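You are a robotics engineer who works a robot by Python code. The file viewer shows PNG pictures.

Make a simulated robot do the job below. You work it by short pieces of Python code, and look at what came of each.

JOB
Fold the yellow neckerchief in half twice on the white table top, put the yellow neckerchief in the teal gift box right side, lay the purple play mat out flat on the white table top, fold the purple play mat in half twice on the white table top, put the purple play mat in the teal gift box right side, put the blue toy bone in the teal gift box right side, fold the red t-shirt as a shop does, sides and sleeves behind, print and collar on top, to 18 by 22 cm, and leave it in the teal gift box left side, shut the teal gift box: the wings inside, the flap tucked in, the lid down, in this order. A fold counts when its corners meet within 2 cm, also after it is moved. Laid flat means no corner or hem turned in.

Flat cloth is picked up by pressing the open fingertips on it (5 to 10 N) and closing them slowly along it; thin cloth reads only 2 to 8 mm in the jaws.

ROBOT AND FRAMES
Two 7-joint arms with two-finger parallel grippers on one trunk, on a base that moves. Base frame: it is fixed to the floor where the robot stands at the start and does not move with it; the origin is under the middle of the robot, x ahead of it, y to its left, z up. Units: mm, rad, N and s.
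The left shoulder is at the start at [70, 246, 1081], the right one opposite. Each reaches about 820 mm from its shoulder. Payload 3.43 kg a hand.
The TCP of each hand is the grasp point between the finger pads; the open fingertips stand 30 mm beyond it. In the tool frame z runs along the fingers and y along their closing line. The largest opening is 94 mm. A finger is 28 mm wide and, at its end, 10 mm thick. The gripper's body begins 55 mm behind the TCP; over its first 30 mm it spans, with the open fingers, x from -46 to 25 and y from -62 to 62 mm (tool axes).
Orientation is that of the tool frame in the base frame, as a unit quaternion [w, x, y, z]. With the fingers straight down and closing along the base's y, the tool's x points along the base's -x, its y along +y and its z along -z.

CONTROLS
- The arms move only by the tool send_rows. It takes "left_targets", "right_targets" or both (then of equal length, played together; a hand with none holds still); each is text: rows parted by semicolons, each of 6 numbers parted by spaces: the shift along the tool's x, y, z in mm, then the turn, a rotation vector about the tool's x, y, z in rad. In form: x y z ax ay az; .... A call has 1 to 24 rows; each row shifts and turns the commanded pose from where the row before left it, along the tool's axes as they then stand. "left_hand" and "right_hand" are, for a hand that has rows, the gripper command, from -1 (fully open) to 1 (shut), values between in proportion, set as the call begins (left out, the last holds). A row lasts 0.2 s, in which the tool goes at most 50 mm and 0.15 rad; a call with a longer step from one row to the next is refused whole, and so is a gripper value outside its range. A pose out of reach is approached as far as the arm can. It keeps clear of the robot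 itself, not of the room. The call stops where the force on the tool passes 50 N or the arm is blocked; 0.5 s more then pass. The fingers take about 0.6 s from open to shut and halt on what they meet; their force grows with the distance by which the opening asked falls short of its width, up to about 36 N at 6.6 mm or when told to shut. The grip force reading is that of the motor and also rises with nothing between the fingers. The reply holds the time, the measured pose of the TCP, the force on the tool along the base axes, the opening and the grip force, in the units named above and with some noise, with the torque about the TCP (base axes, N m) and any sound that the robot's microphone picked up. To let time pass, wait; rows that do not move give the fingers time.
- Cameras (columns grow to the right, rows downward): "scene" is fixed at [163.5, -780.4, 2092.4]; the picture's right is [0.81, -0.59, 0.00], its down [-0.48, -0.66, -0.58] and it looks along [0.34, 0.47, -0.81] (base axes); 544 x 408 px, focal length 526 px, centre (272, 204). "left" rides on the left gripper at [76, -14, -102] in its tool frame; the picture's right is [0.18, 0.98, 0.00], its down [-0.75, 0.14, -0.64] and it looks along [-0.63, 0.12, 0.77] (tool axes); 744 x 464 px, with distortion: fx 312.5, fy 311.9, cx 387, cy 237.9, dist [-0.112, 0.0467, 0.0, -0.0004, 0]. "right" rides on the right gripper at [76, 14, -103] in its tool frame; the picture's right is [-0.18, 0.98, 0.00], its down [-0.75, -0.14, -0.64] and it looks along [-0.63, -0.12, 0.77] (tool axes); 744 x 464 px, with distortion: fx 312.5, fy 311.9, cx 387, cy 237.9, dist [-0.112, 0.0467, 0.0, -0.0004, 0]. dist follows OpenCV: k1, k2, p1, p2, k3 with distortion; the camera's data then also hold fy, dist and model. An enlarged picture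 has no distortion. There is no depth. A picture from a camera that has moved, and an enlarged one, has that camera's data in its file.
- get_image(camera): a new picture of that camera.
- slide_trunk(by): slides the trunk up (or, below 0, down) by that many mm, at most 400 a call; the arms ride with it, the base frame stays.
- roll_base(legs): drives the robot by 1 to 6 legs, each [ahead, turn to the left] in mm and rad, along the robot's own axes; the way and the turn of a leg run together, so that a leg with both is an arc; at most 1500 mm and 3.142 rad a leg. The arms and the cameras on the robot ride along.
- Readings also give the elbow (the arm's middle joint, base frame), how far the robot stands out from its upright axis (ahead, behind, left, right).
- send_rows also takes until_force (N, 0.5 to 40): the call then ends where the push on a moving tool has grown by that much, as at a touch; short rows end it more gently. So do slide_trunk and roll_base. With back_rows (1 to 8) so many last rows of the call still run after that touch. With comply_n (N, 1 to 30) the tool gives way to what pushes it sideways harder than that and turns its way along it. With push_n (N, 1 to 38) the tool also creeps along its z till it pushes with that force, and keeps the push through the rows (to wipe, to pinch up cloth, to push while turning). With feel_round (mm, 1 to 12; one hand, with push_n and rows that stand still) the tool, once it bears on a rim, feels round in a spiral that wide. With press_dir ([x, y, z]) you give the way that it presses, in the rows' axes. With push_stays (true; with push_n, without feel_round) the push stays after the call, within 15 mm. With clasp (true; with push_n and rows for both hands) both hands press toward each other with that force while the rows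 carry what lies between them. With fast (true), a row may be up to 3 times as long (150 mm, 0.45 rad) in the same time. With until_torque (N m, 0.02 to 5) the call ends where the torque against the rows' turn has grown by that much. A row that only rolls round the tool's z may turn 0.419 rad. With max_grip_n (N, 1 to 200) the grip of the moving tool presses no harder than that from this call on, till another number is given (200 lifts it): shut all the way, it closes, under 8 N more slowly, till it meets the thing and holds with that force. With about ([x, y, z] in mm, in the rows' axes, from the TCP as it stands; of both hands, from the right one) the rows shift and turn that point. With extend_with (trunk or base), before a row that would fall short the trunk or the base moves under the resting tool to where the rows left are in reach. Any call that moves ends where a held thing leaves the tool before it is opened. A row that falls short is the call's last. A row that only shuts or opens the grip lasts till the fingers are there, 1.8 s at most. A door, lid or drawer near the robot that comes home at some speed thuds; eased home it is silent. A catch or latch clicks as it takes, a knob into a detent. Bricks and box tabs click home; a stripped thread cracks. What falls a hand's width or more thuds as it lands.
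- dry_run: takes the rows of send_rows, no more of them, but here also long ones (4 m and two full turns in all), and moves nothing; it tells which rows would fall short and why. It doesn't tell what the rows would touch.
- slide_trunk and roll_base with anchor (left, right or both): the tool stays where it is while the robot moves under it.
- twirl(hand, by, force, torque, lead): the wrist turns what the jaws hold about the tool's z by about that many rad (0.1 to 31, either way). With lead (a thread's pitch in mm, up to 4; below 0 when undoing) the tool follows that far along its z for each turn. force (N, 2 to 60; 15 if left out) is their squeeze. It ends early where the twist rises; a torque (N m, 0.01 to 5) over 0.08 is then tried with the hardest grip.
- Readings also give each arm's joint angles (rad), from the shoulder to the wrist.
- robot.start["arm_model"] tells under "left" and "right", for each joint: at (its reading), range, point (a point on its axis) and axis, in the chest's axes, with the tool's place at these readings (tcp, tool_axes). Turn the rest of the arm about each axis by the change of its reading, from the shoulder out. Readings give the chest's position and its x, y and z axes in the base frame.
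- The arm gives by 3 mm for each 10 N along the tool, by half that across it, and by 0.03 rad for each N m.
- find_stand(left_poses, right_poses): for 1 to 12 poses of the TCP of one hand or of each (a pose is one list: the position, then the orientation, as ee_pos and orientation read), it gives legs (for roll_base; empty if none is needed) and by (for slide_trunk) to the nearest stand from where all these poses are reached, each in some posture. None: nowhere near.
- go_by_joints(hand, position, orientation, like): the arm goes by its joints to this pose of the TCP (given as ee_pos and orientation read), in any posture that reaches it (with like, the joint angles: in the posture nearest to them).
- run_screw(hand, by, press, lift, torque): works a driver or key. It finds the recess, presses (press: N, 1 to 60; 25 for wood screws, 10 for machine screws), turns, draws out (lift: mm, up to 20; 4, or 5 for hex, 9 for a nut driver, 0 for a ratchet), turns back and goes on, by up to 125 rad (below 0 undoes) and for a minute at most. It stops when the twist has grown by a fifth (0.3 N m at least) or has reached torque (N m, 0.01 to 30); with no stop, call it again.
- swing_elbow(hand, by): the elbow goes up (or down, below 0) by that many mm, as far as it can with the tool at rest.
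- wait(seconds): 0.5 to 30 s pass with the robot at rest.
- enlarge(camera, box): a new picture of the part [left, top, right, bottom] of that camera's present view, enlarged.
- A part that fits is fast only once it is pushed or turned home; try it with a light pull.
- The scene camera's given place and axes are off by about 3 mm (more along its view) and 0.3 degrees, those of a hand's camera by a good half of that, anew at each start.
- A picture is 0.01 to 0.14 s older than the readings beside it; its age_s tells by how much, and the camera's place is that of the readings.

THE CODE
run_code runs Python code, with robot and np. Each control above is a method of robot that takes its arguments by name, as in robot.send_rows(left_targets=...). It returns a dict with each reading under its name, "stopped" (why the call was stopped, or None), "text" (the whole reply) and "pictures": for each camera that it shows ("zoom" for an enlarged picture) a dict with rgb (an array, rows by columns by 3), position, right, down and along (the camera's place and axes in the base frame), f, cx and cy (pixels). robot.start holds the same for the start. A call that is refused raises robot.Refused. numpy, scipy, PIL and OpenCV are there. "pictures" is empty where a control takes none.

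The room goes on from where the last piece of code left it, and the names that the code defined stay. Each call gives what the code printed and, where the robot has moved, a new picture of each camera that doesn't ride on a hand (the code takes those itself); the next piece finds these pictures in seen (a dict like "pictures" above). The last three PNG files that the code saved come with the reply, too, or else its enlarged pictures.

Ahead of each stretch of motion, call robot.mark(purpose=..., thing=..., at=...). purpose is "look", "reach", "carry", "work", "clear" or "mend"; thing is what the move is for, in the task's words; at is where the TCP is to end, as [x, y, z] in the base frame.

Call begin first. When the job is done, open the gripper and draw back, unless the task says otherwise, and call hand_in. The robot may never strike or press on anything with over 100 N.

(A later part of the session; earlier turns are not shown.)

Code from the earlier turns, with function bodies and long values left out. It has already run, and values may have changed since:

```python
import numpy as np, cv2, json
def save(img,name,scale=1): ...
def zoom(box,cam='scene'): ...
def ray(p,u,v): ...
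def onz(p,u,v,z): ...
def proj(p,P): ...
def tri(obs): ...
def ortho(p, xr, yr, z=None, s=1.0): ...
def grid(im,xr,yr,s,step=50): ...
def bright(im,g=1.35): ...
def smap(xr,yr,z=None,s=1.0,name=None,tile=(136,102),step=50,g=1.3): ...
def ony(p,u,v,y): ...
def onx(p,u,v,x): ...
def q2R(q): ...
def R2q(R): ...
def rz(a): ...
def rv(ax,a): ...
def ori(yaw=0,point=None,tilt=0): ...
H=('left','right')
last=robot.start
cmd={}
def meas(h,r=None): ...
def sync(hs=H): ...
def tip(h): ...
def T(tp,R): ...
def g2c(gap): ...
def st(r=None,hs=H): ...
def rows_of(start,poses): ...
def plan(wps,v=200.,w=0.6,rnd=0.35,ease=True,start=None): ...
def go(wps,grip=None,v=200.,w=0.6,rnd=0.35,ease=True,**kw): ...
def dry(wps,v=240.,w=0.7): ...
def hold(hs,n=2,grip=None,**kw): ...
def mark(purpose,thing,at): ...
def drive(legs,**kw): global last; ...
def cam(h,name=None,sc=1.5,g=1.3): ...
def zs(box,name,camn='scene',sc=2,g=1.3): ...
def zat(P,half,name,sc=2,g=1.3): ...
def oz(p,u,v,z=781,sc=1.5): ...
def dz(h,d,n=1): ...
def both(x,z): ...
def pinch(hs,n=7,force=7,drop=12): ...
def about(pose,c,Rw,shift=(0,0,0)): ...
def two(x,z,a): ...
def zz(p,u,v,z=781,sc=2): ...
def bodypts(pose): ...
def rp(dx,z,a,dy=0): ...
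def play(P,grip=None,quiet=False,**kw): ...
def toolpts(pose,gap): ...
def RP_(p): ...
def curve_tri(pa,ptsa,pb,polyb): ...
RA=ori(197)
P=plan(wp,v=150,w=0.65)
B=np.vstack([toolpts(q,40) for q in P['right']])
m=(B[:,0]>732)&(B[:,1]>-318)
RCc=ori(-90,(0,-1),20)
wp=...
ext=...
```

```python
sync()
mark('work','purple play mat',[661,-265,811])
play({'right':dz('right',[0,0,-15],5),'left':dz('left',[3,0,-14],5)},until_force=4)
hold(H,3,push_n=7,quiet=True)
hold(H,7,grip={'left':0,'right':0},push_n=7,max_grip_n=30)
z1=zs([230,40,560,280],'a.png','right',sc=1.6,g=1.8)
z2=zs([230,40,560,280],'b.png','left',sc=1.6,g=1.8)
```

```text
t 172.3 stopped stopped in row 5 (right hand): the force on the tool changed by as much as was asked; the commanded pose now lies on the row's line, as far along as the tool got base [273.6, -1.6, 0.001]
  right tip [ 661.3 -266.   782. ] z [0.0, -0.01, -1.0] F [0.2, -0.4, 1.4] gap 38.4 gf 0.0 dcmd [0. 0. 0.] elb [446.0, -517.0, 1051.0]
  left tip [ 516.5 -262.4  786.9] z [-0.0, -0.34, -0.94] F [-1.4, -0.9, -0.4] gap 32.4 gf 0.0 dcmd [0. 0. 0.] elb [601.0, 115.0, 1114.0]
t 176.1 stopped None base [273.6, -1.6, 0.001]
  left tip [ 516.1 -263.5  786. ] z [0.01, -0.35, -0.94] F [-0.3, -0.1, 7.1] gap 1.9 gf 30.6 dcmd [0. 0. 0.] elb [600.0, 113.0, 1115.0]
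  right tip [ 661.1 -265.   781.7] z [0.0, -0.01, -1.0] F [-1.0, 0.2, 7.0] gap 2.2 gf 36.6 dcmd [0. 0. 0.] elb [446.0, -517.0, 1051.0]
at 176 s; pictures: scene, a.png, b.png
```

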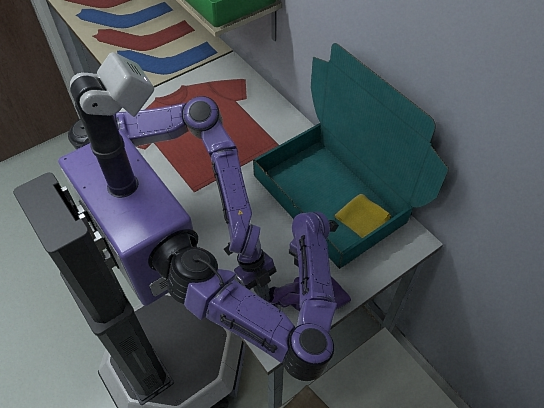

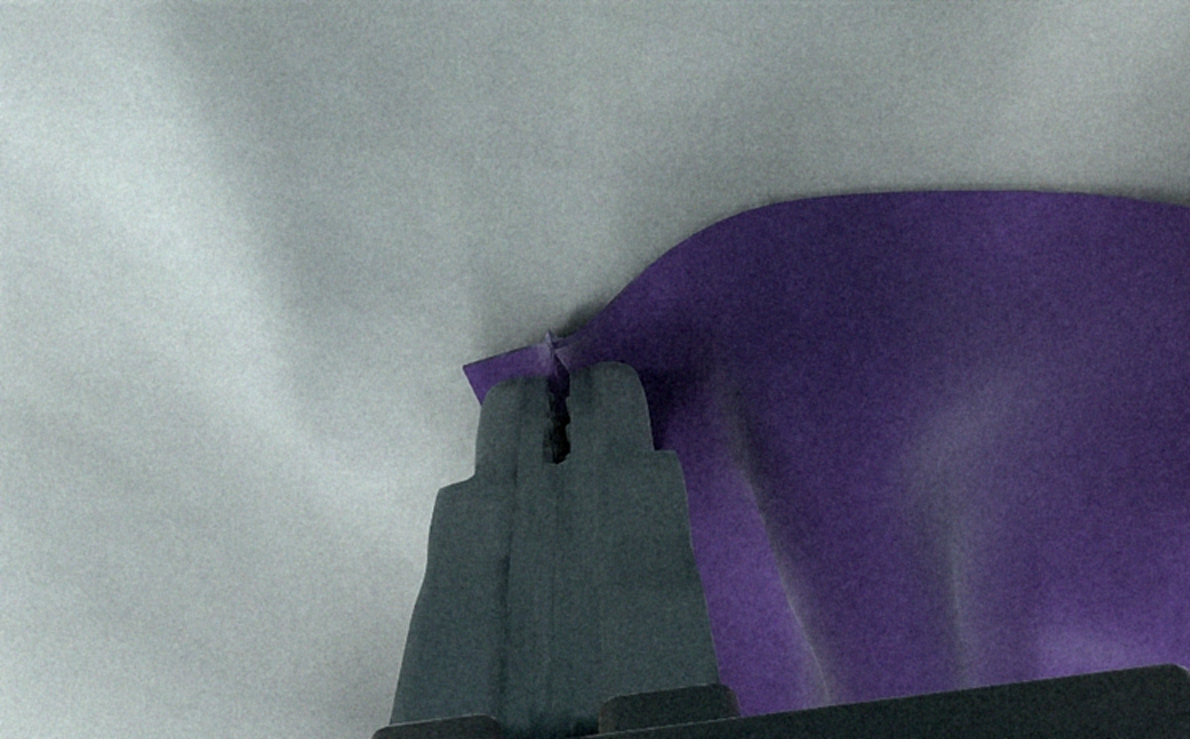

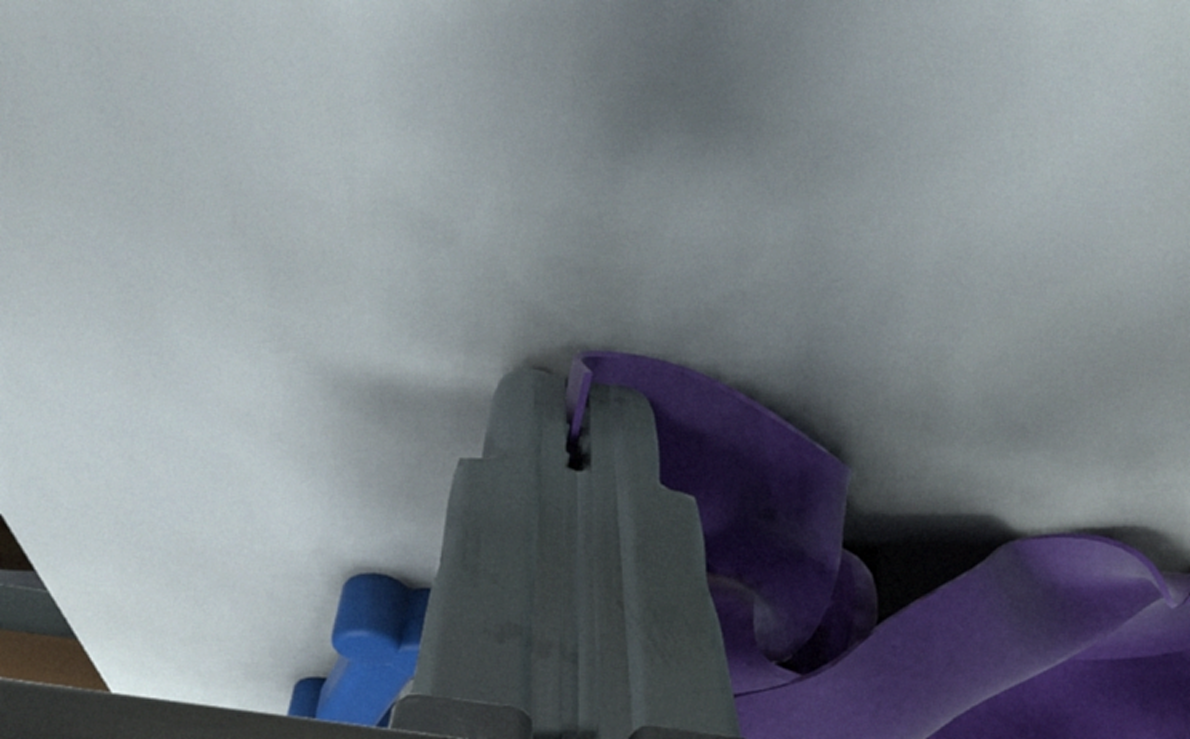

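```python
mark('work','purple play mat',[560,-115,1095])
wp={'right':[T([655,-260,860],ori(190)),T([630,-225,960],ori(155)),T([590,-160,1035],ori(115)),T([560,-115,1068],ori(90))],
    'left':[T([518,-245,862],RCc),T([528,-165,960],ori(-90,(0,-1),16)),T([548,-25,1035],ori(-90,(0,-1),6)),T([560,70,1068],ori(-90))]}
r=dry(wp)
if 'every row' in r['text']:
    go(wp,v=170,w=0.65)
    sync()
    pr=cam('right','r.png'); pl=cam('left','l.png'); z=zat([560,-30,940],70,'c.png',g=1.6)
```

```text
every row is in reach
t 180.1 stopped None base [273.6, -1.6, 0.001]
  right tip [ 560.4 -116.3 1065.2] z [-0.0, -0.0, -1.0] F [0.7, 0.1, -0.4] gap 2.2 gf 35.8 dcmd [-0.5  1.3  2.8] elb [499.0, -442.0, 1232.0]
  left tip [ 562.1   67.8 1067.2] z [-0.01, 0.0, -1.0] F [-0.4, -0.3, 0.0] gap 1.9 gf 30.9 dcmd [-2.3  2.3  0.8] elb [526.0, 399.0, 1249.0]
at 182 s; pictures: scene, r.png, l.png, c.png
```

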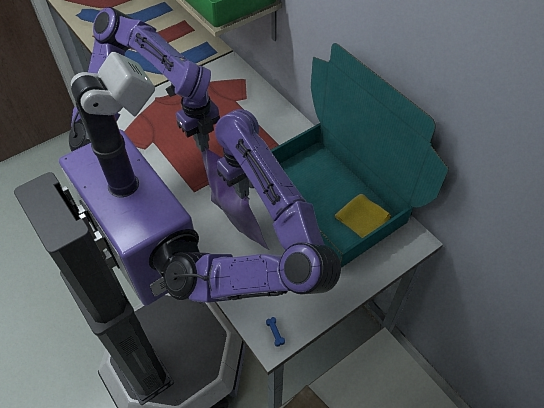

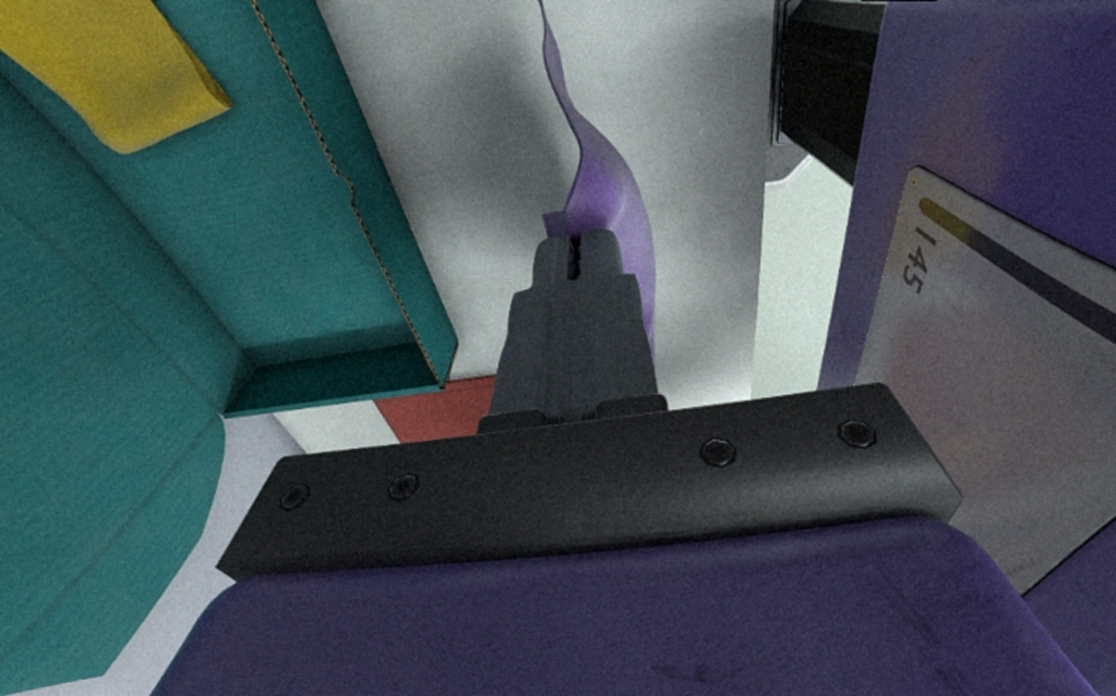

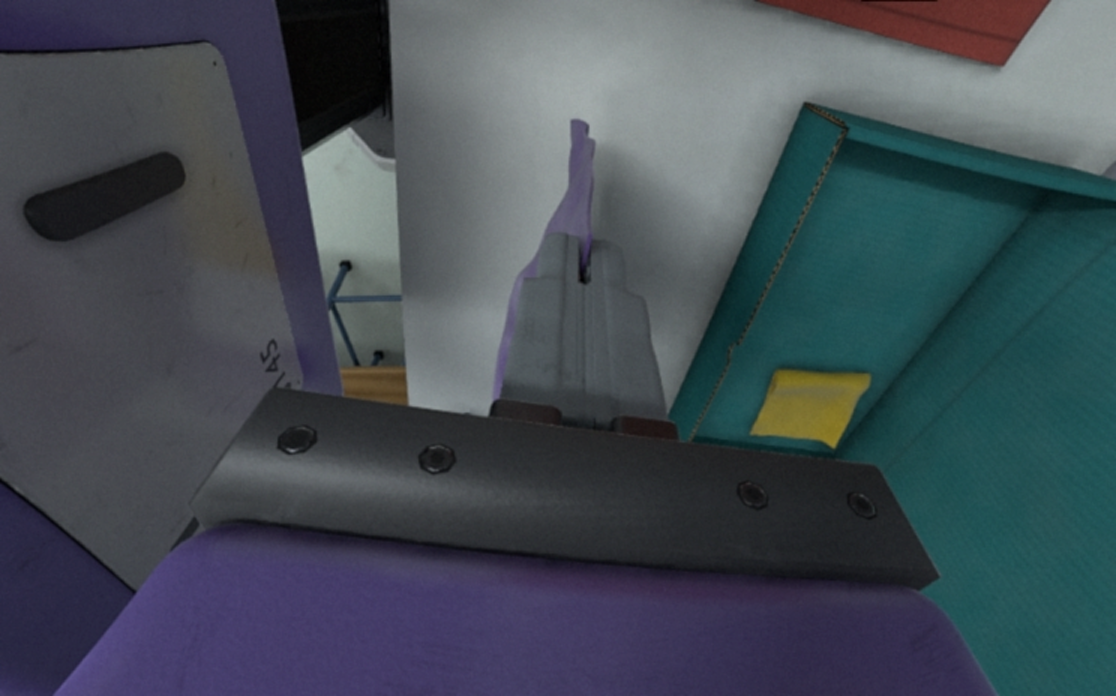

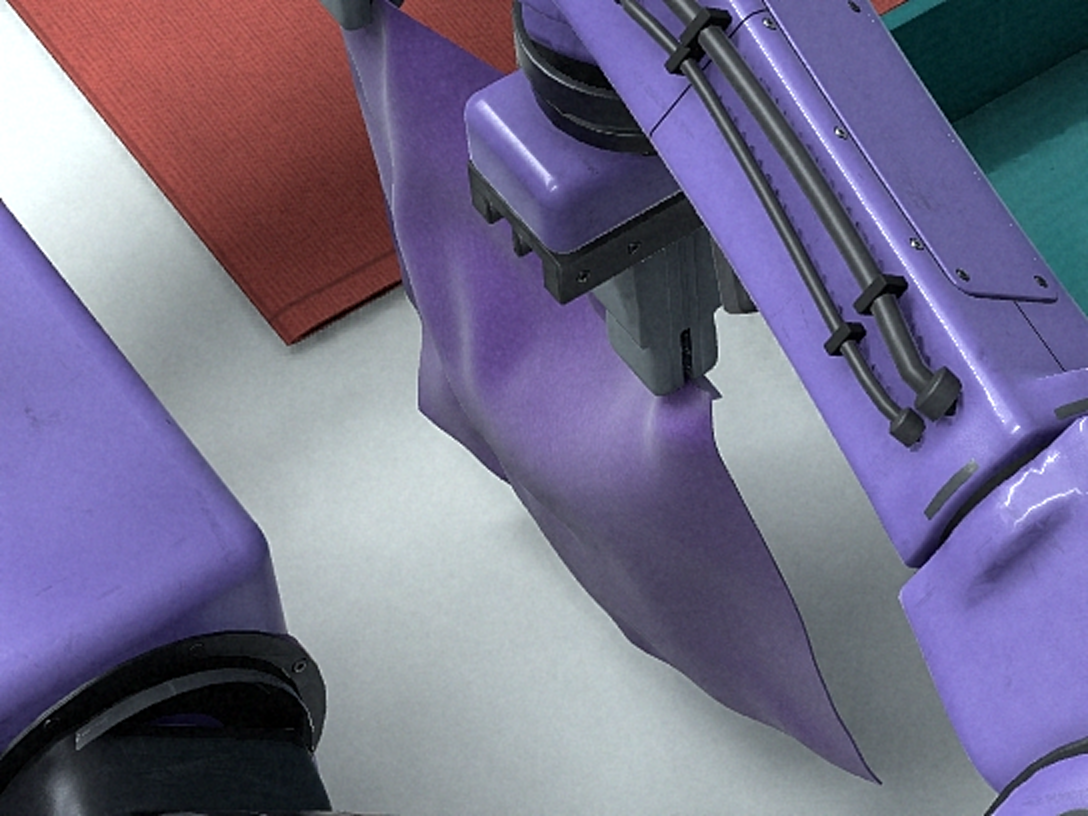

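```python
for x in (555,565,575): print(x,onx(z,881/2,783/2,x),onx(z,420/2,405/2,x))
print(tri([(z,420/2,405/2),(pl,571/1.5,120/1.5)]),tri([(z,420/2,405/2),(pl,594/1.5,140/1.5)]))
print(tri([(z,881/2,783/2),(pr,538/1.5,-5/1.5)]))
```

```text
555 [ 555.  -235.3  972.5] [555.   61.7 848.2]
565 [ 565.  -221.4  943.9] [565.   83.2 816.4]
575 [ 575.  -207.5  915.3] [575.  104.8 784.7]
(array([555.4,  65.6, 843. ]), [1.3, 1.3]) (array([563.8,  59.6, 849.1]), [9.1, 9.1])
(array([ 574.4, -196.9,  900. ]), [6.7, 6.7])
at 182 s; pictures: none, as the robot has not moved
```

```python
mark('work','purple play mat',[560,-140,1095])
go({'right':[T([560,-130,1064],ori(90))],'left':[T([560,84,1075],ori(-90))]},v=60)
play({'right':dz('right',[0,-16,0],8),'left':dz('left',[0,16,0],8)},until_force=3)
pr=cam('right','r.png'); pl=cam('left','l.png'); z=zat([560,-30,940],80,'c.png',g=1.6)
```

```text
t 182.7 stopped None base [273.6, -1.6, 0.001]
  right tip [ 560.4 -128.9 1063.9] z [-0.0, 0.0, -1.0] F [0.3, 1.6, -0.1] gap 2.2 gf 36.3 dcmd [-0.5 -1.1  0.1] elb [490.0, -452.0, 1226.0]
  left tip [ 560.6   84.1 1074.4] z [0.0, 0.01, -1.0] F [0.0, -1.3, -0.2] gap 1.9 gf 31.7 dcmd [-0.6  0.1  0.6] elb [515.0, 412.0, 1248.0]
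t 184.0 stopped stopped in row 4 (right hand): the force on the tool changed by as much as was asked; the commanded pose now lies on the row's line, as far along as the tool got base [273.6, -1.6, 0.001]
  right tip [ 560.7 -131.1 1063.9] z [-0.0, 0.0, -1.0] F [0.5, 3.7, 0.5] gap 2.2 gf 36.0 dcmd [0. 0. 0.] elb [488.0, -454.0, 1225.0]
  left tip [ 560.5   85.9 1074.3] z [0.0, 0.0, -1.0] F [-0.3, -3.3, -0.3] gap 1.9 gf 31.4 dcmd [0. 0. 0.] elb [514.0, 414.0, 1248.0]
at 185 s; pictures: scene, r.png, l.png, c.png
```

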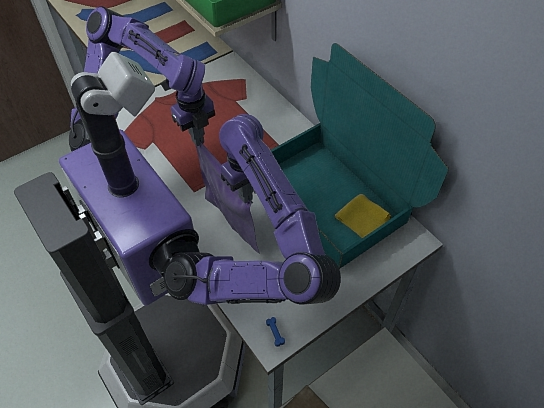

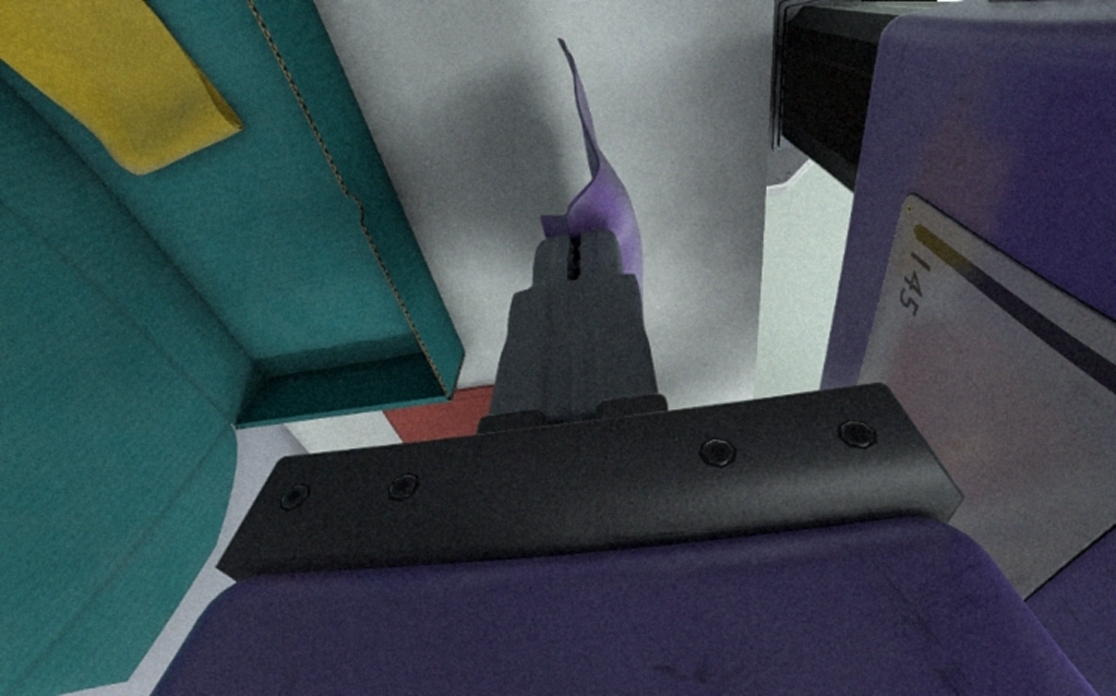

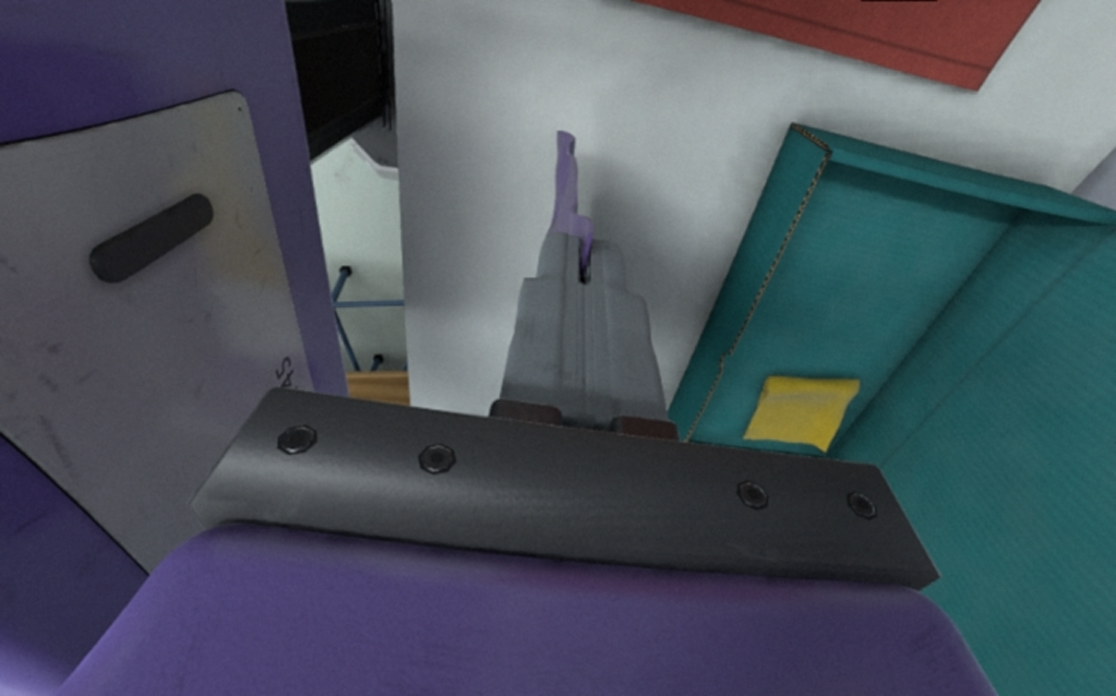

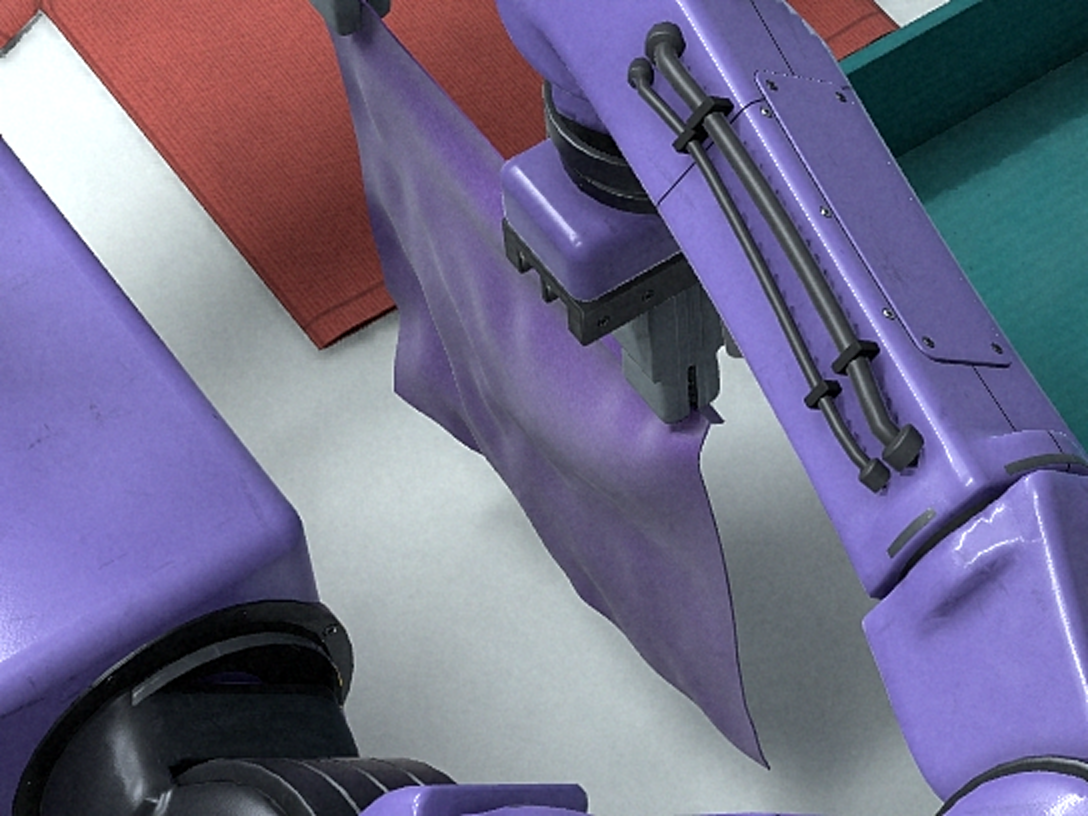

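```python
print(tri([(z,769/2,769/2),(pr,559/1.5,39/1.5)]),tri([(z,394/2,391/2),(pl,558/1.5,131/1.5)]))
def mp(x,z,a,dzl=6):
    return T([x,84,z+dzl],ori(-90,(-1,0),a)),T([x,-129,z],ori(90,(-1,0),a))
pts=[(455,1022,28),(480,992,28),(590,893,18),(688,790,0,3)]
wp={'left':[mp(*p)[0] for p in pts],'right':[mp(*p)[1] for p in pts]}
P=plan(wp,v=130,w=0.5)
for h in H:
    B=np.vstack([toolpts(q,3) for q in P[h]]); print(B[B[:,0]>732][:,2].min(),B[:,0].min())
r=dry(wp)
```

```text
(array([ 561.5, -182.4,  867. ]), [2.0, 2.0]) (array([544.3,  75.5, 850.2]), [1.3, 1.3])
878.0 446.48590110258436
875.0 446.4866430268319
every row is in reach
at 185 s; pictures: scene
```

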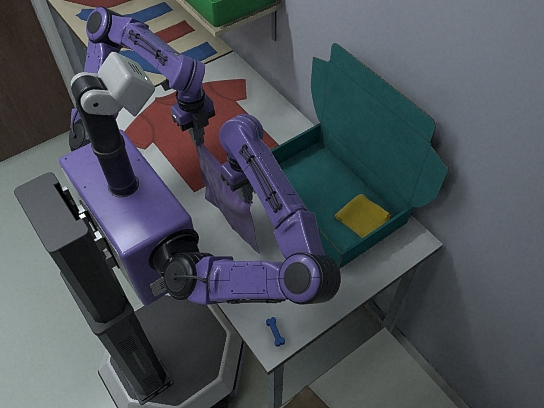

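```python
def mp(x,z,a,dxl,dzl):
    return T([x+dxl,83,z+dzl],ori(-90,(-1,0),a)),T([x,-129,z],ori(90,(-1,0),a))
pts=[(455,1000,28,0,24),(478,975,28,4,22),(580,882,18,14,12),(674,789,0,24,2)]
wp={'left':[mp(*p)[0] for p in pts],'right':[mp(*p)[1] for p in pts]}
r=dry(wp)
if 'every row' in r['text']:
    mark('work','purple play mat',[674,-129,819])
    go(wp,v=130,w=0.5)
    pr=cam('right','r.png'); pl=cam('left','l.png')
    M=smap((420,760),(-220,160),z=781,s=2.2,name='map.png')
```

```text
every row is in reach
t 188.9 stopped None base [273.6, -1.6, 0.001]
  left tip [697.3  83.2 791.3] z [-0.0, 0.0, -1.0] F [-0.7, -2.0, 0.4] gap 1.9 gf 31.4 dcmd [ 0.6 -0.2 -0.3] elb [595.0, 391.0, 1095.0]
  right tip [ 673.1 -130.2  789.2] z [-0.0, -0.0, -1.0] F [1.0, 3.0, 0.2] gap 1.9 gf 35.7 dcmd [ 0.8  1.2 -0.2] elb [564.0, -436.0, 1093.0]
at 189 s; pictures: scene, r.png, l.png, map.png
```

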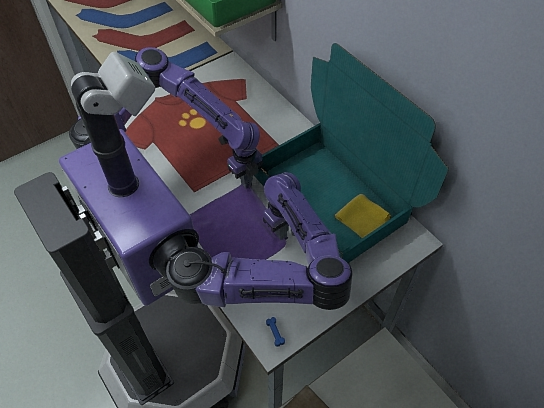

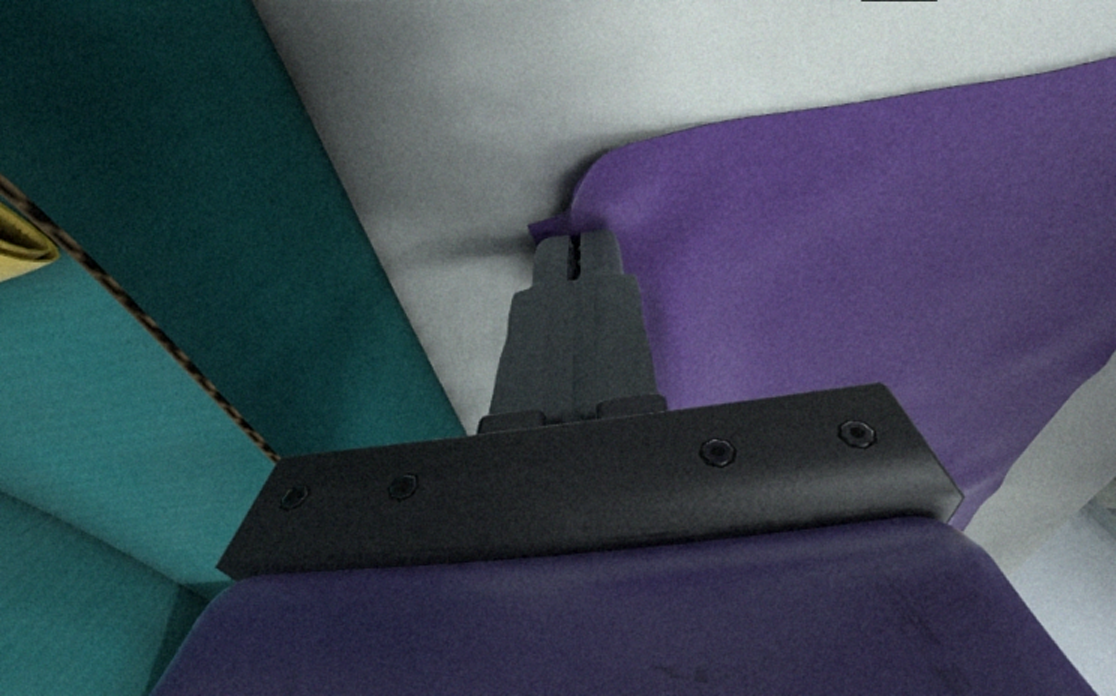

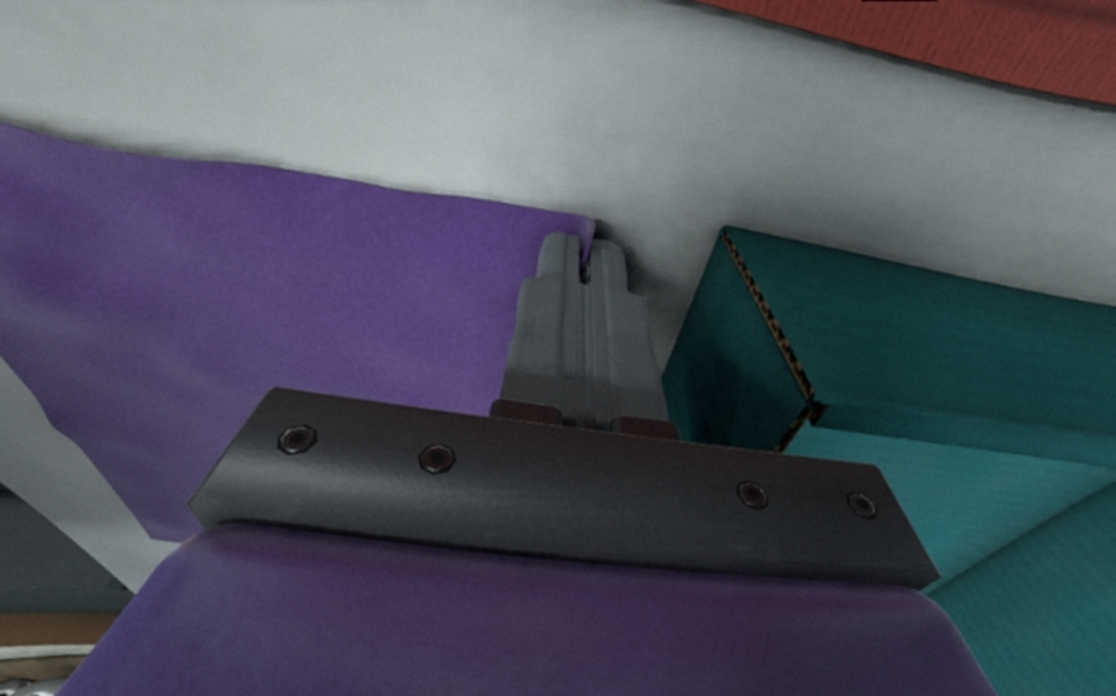

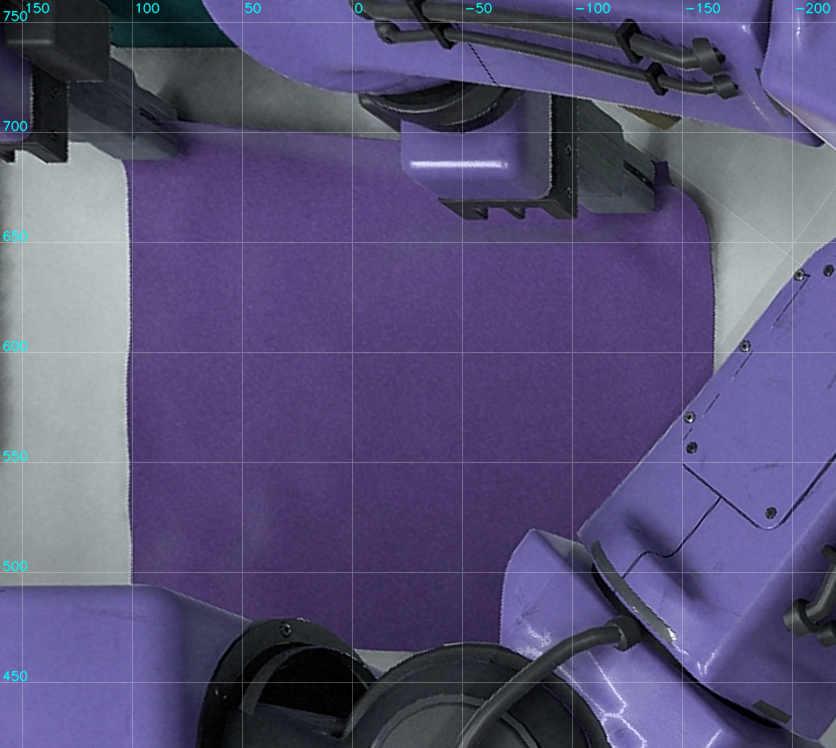

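```python
sync()
mark('clear','purple play mat',[690,-130,812])
p,R=cmd['right']
go({'right':[(p+[4,0,-7],R)]},v=30,quiet=True)
p,R=cmd['right']
play({'right':[(p+[5*(i+1),0,0],R) for i in range(3)]+[(p+[15,0,0],R)]},grip={'right':38},push_n=4)
p,R=cmd['right']; q,S=cmd['left']
go({'left':[(q+[2,0,0],S)],'right':[(p+[0,0,4],R)]},grip={'left':16},v=8,ease=False,quiet=True)
mark('reach','purple play mat',[590,-130,860])
go({'left':[(q+[14,0,8],S),(q+[14,0,30],S),T([600,75,850],ori(-90))],'right':[(p+[0,0,15],R),(p+[-3,0,35],R),T([600,-135,850],ori(90))]},v=120)
sync()
pr=cam('right','r.png'); pl=cam('left','l.png')
```

```text
t 191.0 stopped None base [273.6, -1.6, 0.001]
  right tip [ 692.5 -130.1  781.7] z [0.0, -0.01, -1.0] F [-0.6, -0.3, 3.6] gap 37.9 gf 0.0 dcmd [0. 0. 0.] elb [570.0, -429.1, 1091.0]
t 194.0 stopped None base [273.6, -1.6, 0.001]
  left tip [600.4  75.1 849.1] z [0.01, 0.0, -1.0] F [0.1, 0.1, 0.2] gap 15.8 gf 0.1 dcmd [-0.2 -0.1  0.9] elb [581.0, 403.0, 1140.0]
  right tip [ 600.7 -135.6  848.2] z [-0.0, -0.0, -1.0] F [1.0, 0.0, -0.4] gap 37.9 gf 0.1 dcmd [-0.8  0.6  1.8] elb [536.0, -460.0, 1127.0]
at 194 s; pictures: scene, r.png, l.png
```

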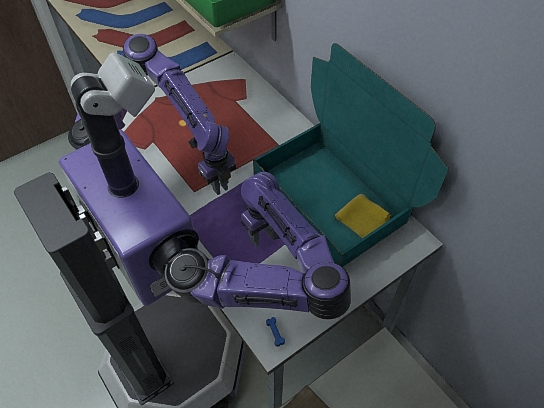

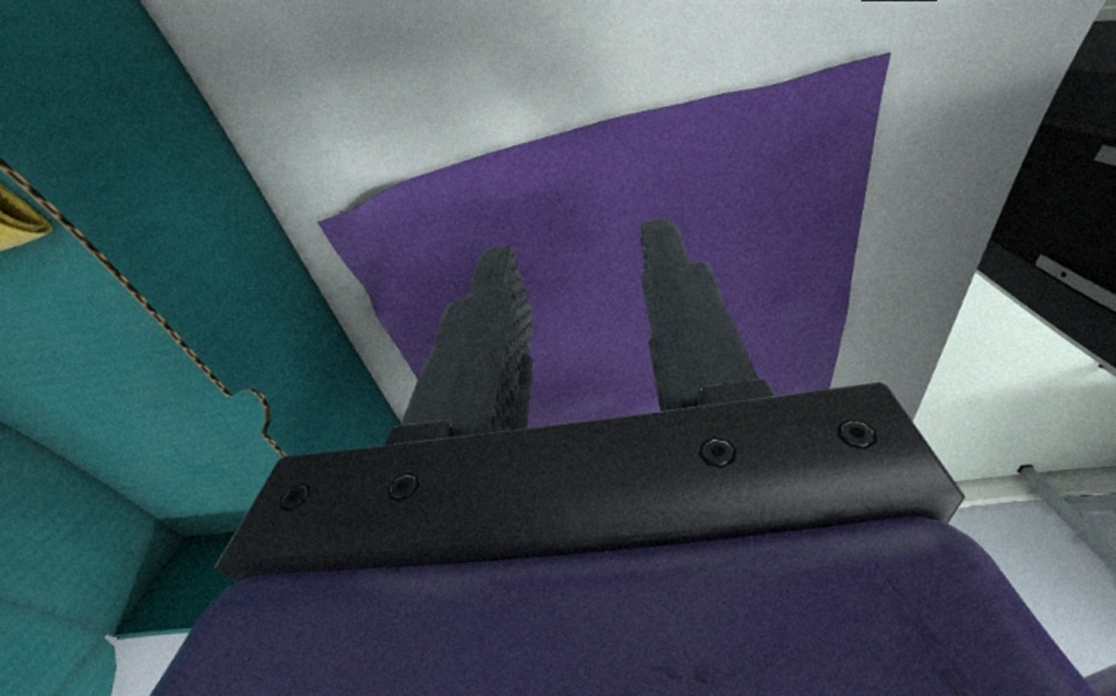

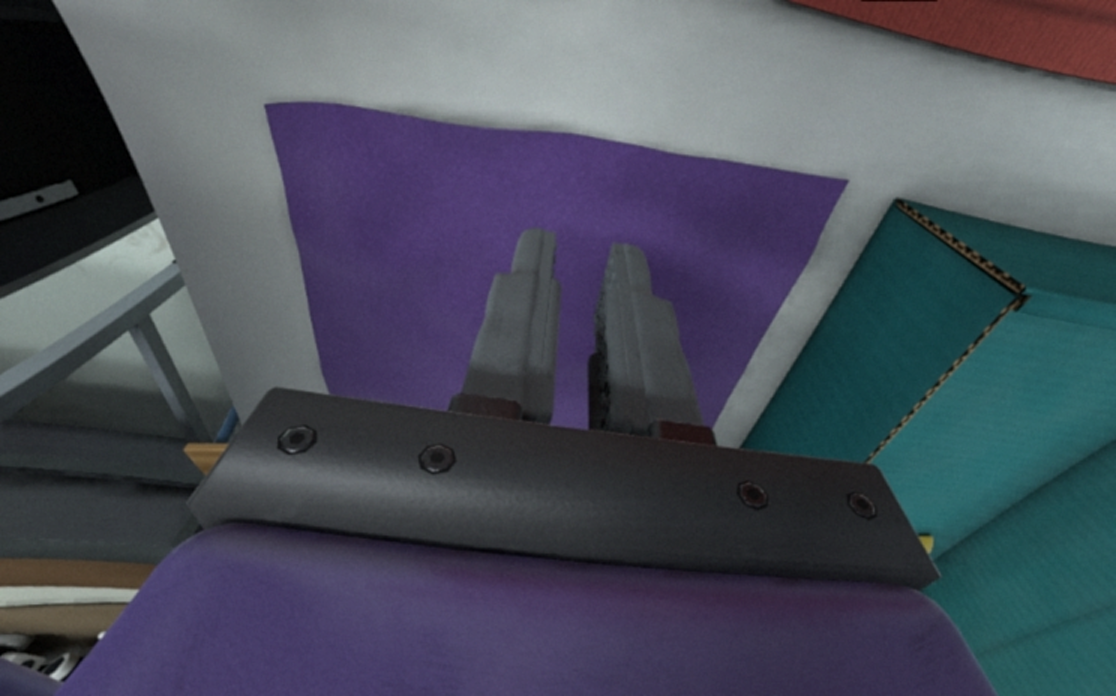

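```python
pr=cam('right','r.png'); pl=cam('left','l.png')
_=smap((400,800),(-330,200),z=781,s=1.6,name='m.png')
print(tip('left'),tip('right'))
```

```text
[600.4  75.1 849.1] [ 600.7 -135.6  848.2]
at 194 s; pictures: r.png, l.png, m.png
```

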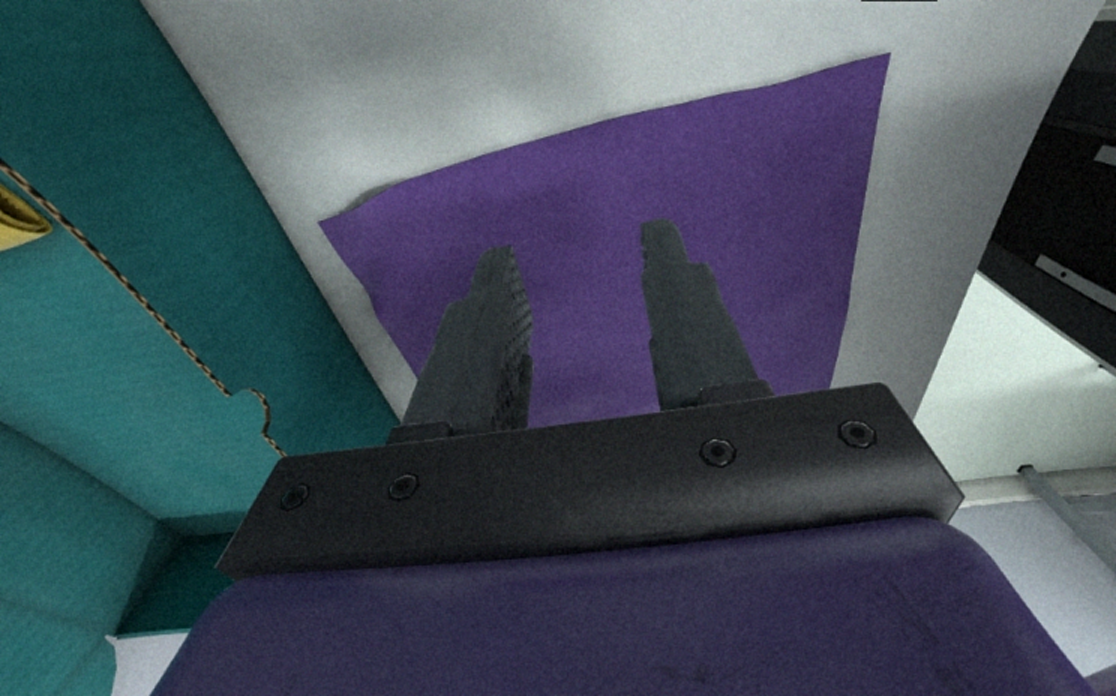

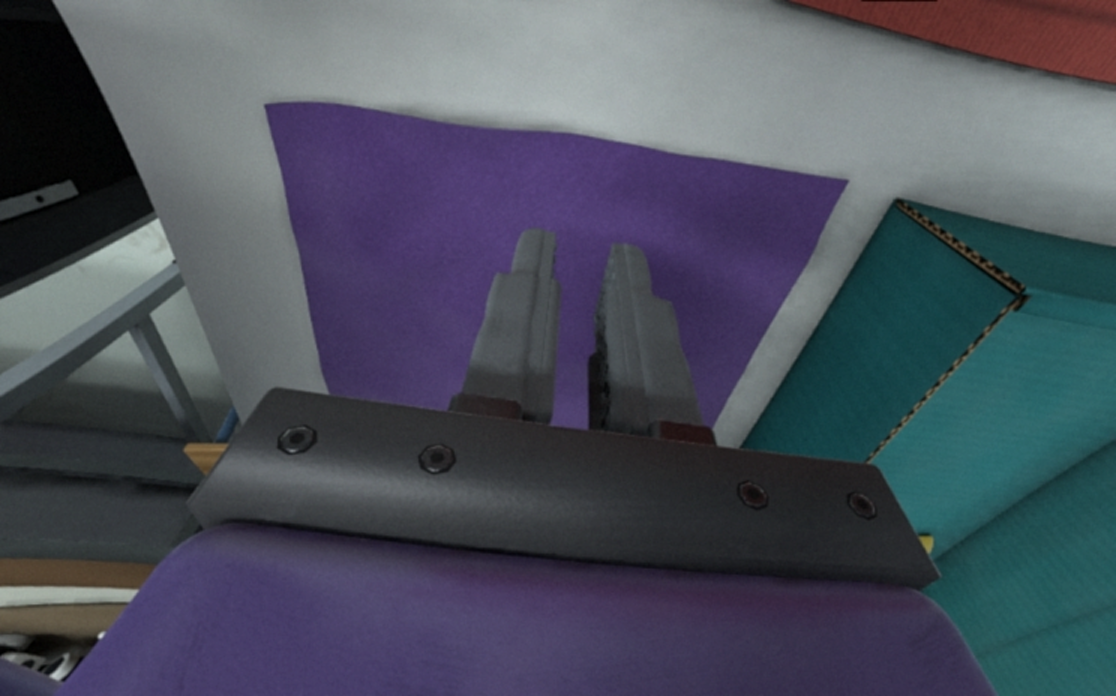

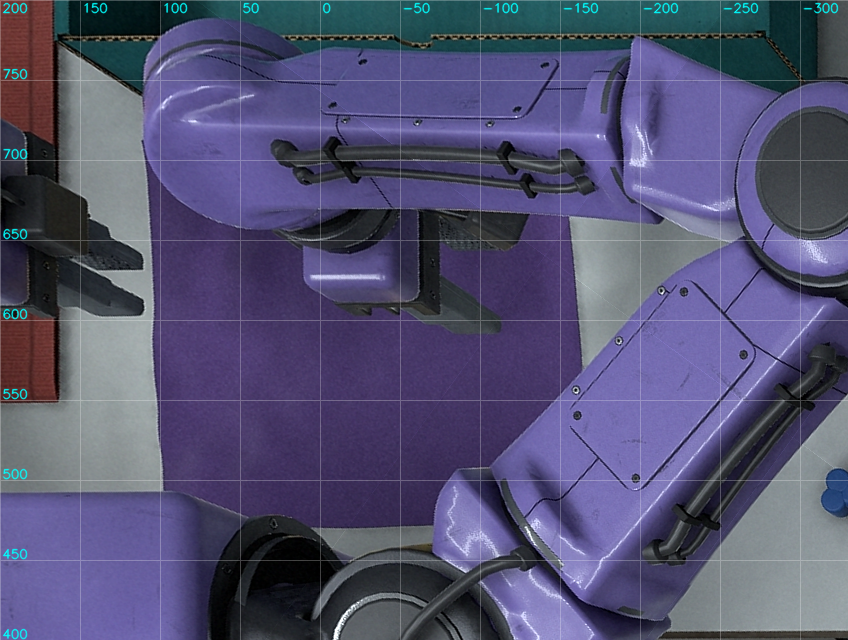

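```python
C={'FR':oz(pr,317,222),'NR':oz(pr,891,53),'NL':oz(pl,264,104),'FL':oz(pl,848,181)}
for k in C: print(k,C[k].round(1))
print([np.linalg.norm(C[a]-C[b]).round(1) for a,b in (('FR','NR'),('NR','NL'),('NL','FL'),('FL','FR'),('FR','NL'),('FL','NR'))])
p=zs([170,90,330,210],'z.png','right',sc=1.5,g=1.5)
xr=(430,760); yr=(-220,160)
a,ma=ortho(pr,xr,yr,781,2.); b,mb=ortho(pl,xr,yr,781,2.)
Y=np.arange(yr[1],yr[0],-0.5)
o=np.where((Y>-30)[None,:,None],b,a)
save(grid(bright(o,1.4),xr,yr,2.,20),'o.png')
```

```text
FR [ 722.3 -149.6  781. ]
NR [ 474.2 -173.   781. ]
NL [468.6  92.6 781. ]
FL [714.1 107.5 781. ]
[np.float64(249.2), np.float64(265.6), np.float64(245.9), np.float64(257.3), np.float64(350.7), np.float64(369.1)]
at 194 s; pictures: z.png, o.png
```

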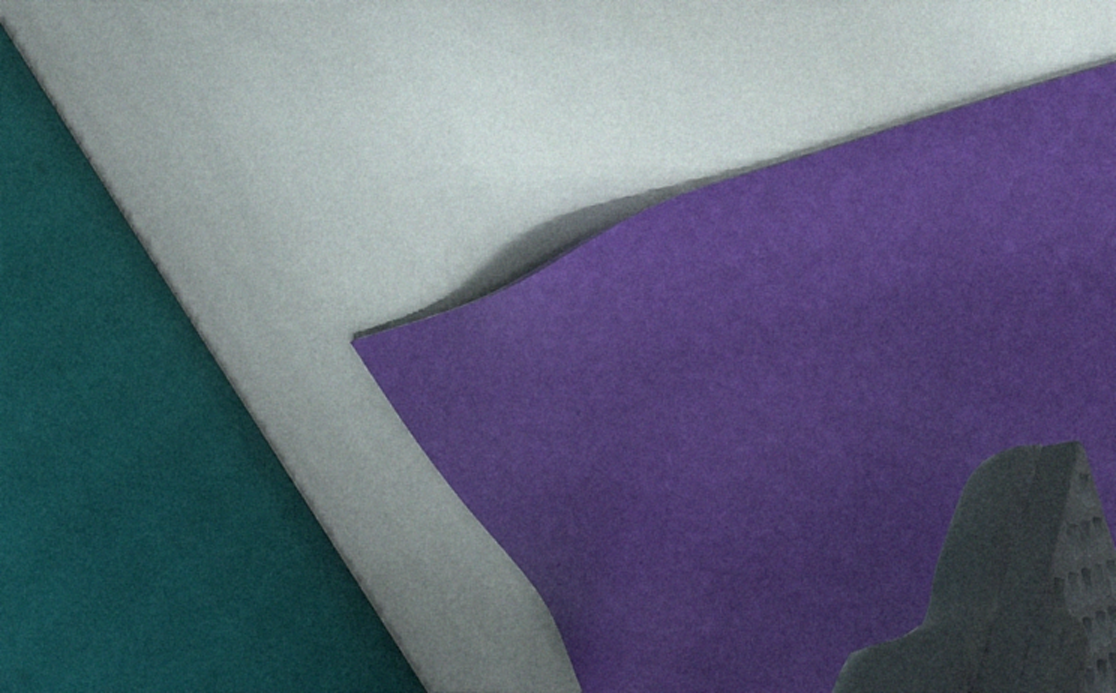

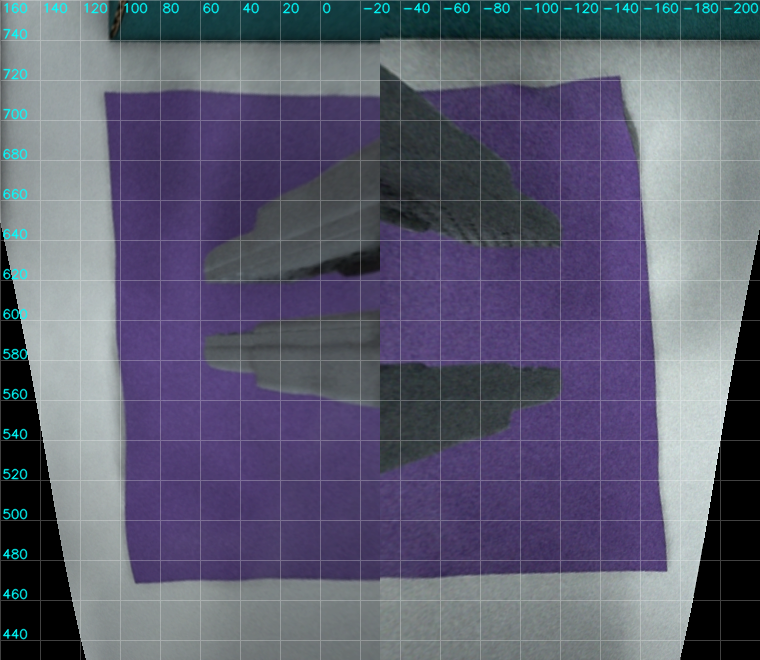

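```python
print(last['text'][-1500:])
for xx in (600,830):
  for d,t in ((88,0),(88,6),(88,10),(88,15),(76,15)):
    yc=-35
    W={'left':[T((xx,yc+d/2+30,849),ori(-90,(0,-1),t)),T((xx,yc+d/2,790),ori(-90,(0,-1),t))],
       'right':[T((xx,yc-d/2-30,849),ori(90,(0,1),t)),T((xx,yc-d/2,790),ori(90,(0,1),t))]}
    a={h+'_targets':'; '.join(rows_of(cmd[h],W[h])) for h in W}
    r=robot.dry_run(**a); print(xx,d,t,r['text'][:400].replace('\n',' | '))
```

```text
t: 194.0
left_ee_pos: [600.2, 75.1, 879.1]
left_orientation: [0.002, 0.705, 0.709, 0.003]
left_wrist_force: [0.1, 0.1, 0.2]
left_moment: [0.01, 0.04, 0.01]
left_finger_gap: 15.8
left_finger_force: 0.1
left_joint angles: [1.845, 0.663, 1.295, 2.313, -1.007, -1.613, 0.525]
left_elbow: [581.0, 403.0, 1140.0]
right_ee_pos: [600.8, -135.6, 878.2]
right_orientation: [0.001, 0.708, -0.706, -0.001]
right_wrist_force: [1.0, 0.0, -0.4]
right_moment: [0.03, 0.14, 0.01]
right_finger_gap: 37.9
right_finger_force: 0.1
right_joint angles: [1.85, 0.923, 1.262, 2.414, -1.016, -1.665, 0.391]
right_elbow: [536.0, -460.0, 1127.0]
left joints allow a turn about the tool's z of: [4.189, -4.014]
right joints allow a turn about the tool's z of: [4.363, -4.014]
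trunk travel left (down, up): [-662.0, 178.0]
robot x, y, heading: [273.6, -1.6, 0.001]
stands out: [380.0, 270.0, 470.0, 530.0]
chest position: [273.4, 0.1, 1081.2]
chest axes: [[1.0, 0.0015, -0.0001], [-0.0015, 1.0, 0.0001], [0.0001, -0.0001, 1.0]]
600 88 0 left hand would fall short: row 2 (row 2: the arm would meet the other arm; short by 15.0 mm and 0.0 rad; another posture of the arm reaches the last pose; with extend_with the robot looks for a place from which the rows are in reach)
600 88 6 every row is in reach
600 88 10 every row is in reach
600 88 15 every row is in reach
600 76 15 every row is in reach
830 88 0 every row is in reach
830 88 6 every row is in reach
830 88 10 every row is in reach
830 88 15 every row is in reach
830 76 15 every row is in reach
at 194 s; pictures: scene
```

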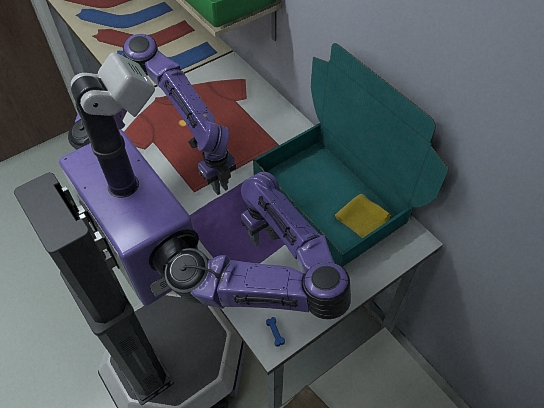

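```python
last=robot.wait(seconds=1.0); sync()
mark('reach','purple play mat',(592,72,811))
go({'left':[T((592.5,72,791),ori(-90))],'right':[T((598.5,-134,791),ori(90))]},grip={'left':44,'right':44},v=110)
pr=cam('right','r.png'); pl=cam('left','l.png')
print(tip('left'),tip('right'))
```

```text
t 196.4 stopped None base [273.6, -1.6, 0.001]
  left tip [592.8  71.5 791.5] z [-0.0, -0.0, -1.0] F [0.0, 0.1, 0.2] gap 43.9 gf 0.0 dcmd [-0.3  0.4 -0.5] elb [592.0, 394.0, 1106.0]
  right tip [ 598.  -133.6  791.1] z [0.01, 0.0, -1.0] F [0.9, 0.0, 0.0] gap 43.9 gf 0.0 dcmd [ 0.7 -0.4 -0.1] elb [547.0, -453.0, 1101.0]
[592.8  71.5 791.5] [ 598.  -133.6  791.1]
at 196 s; pictures: scene, r.png, l.png
```

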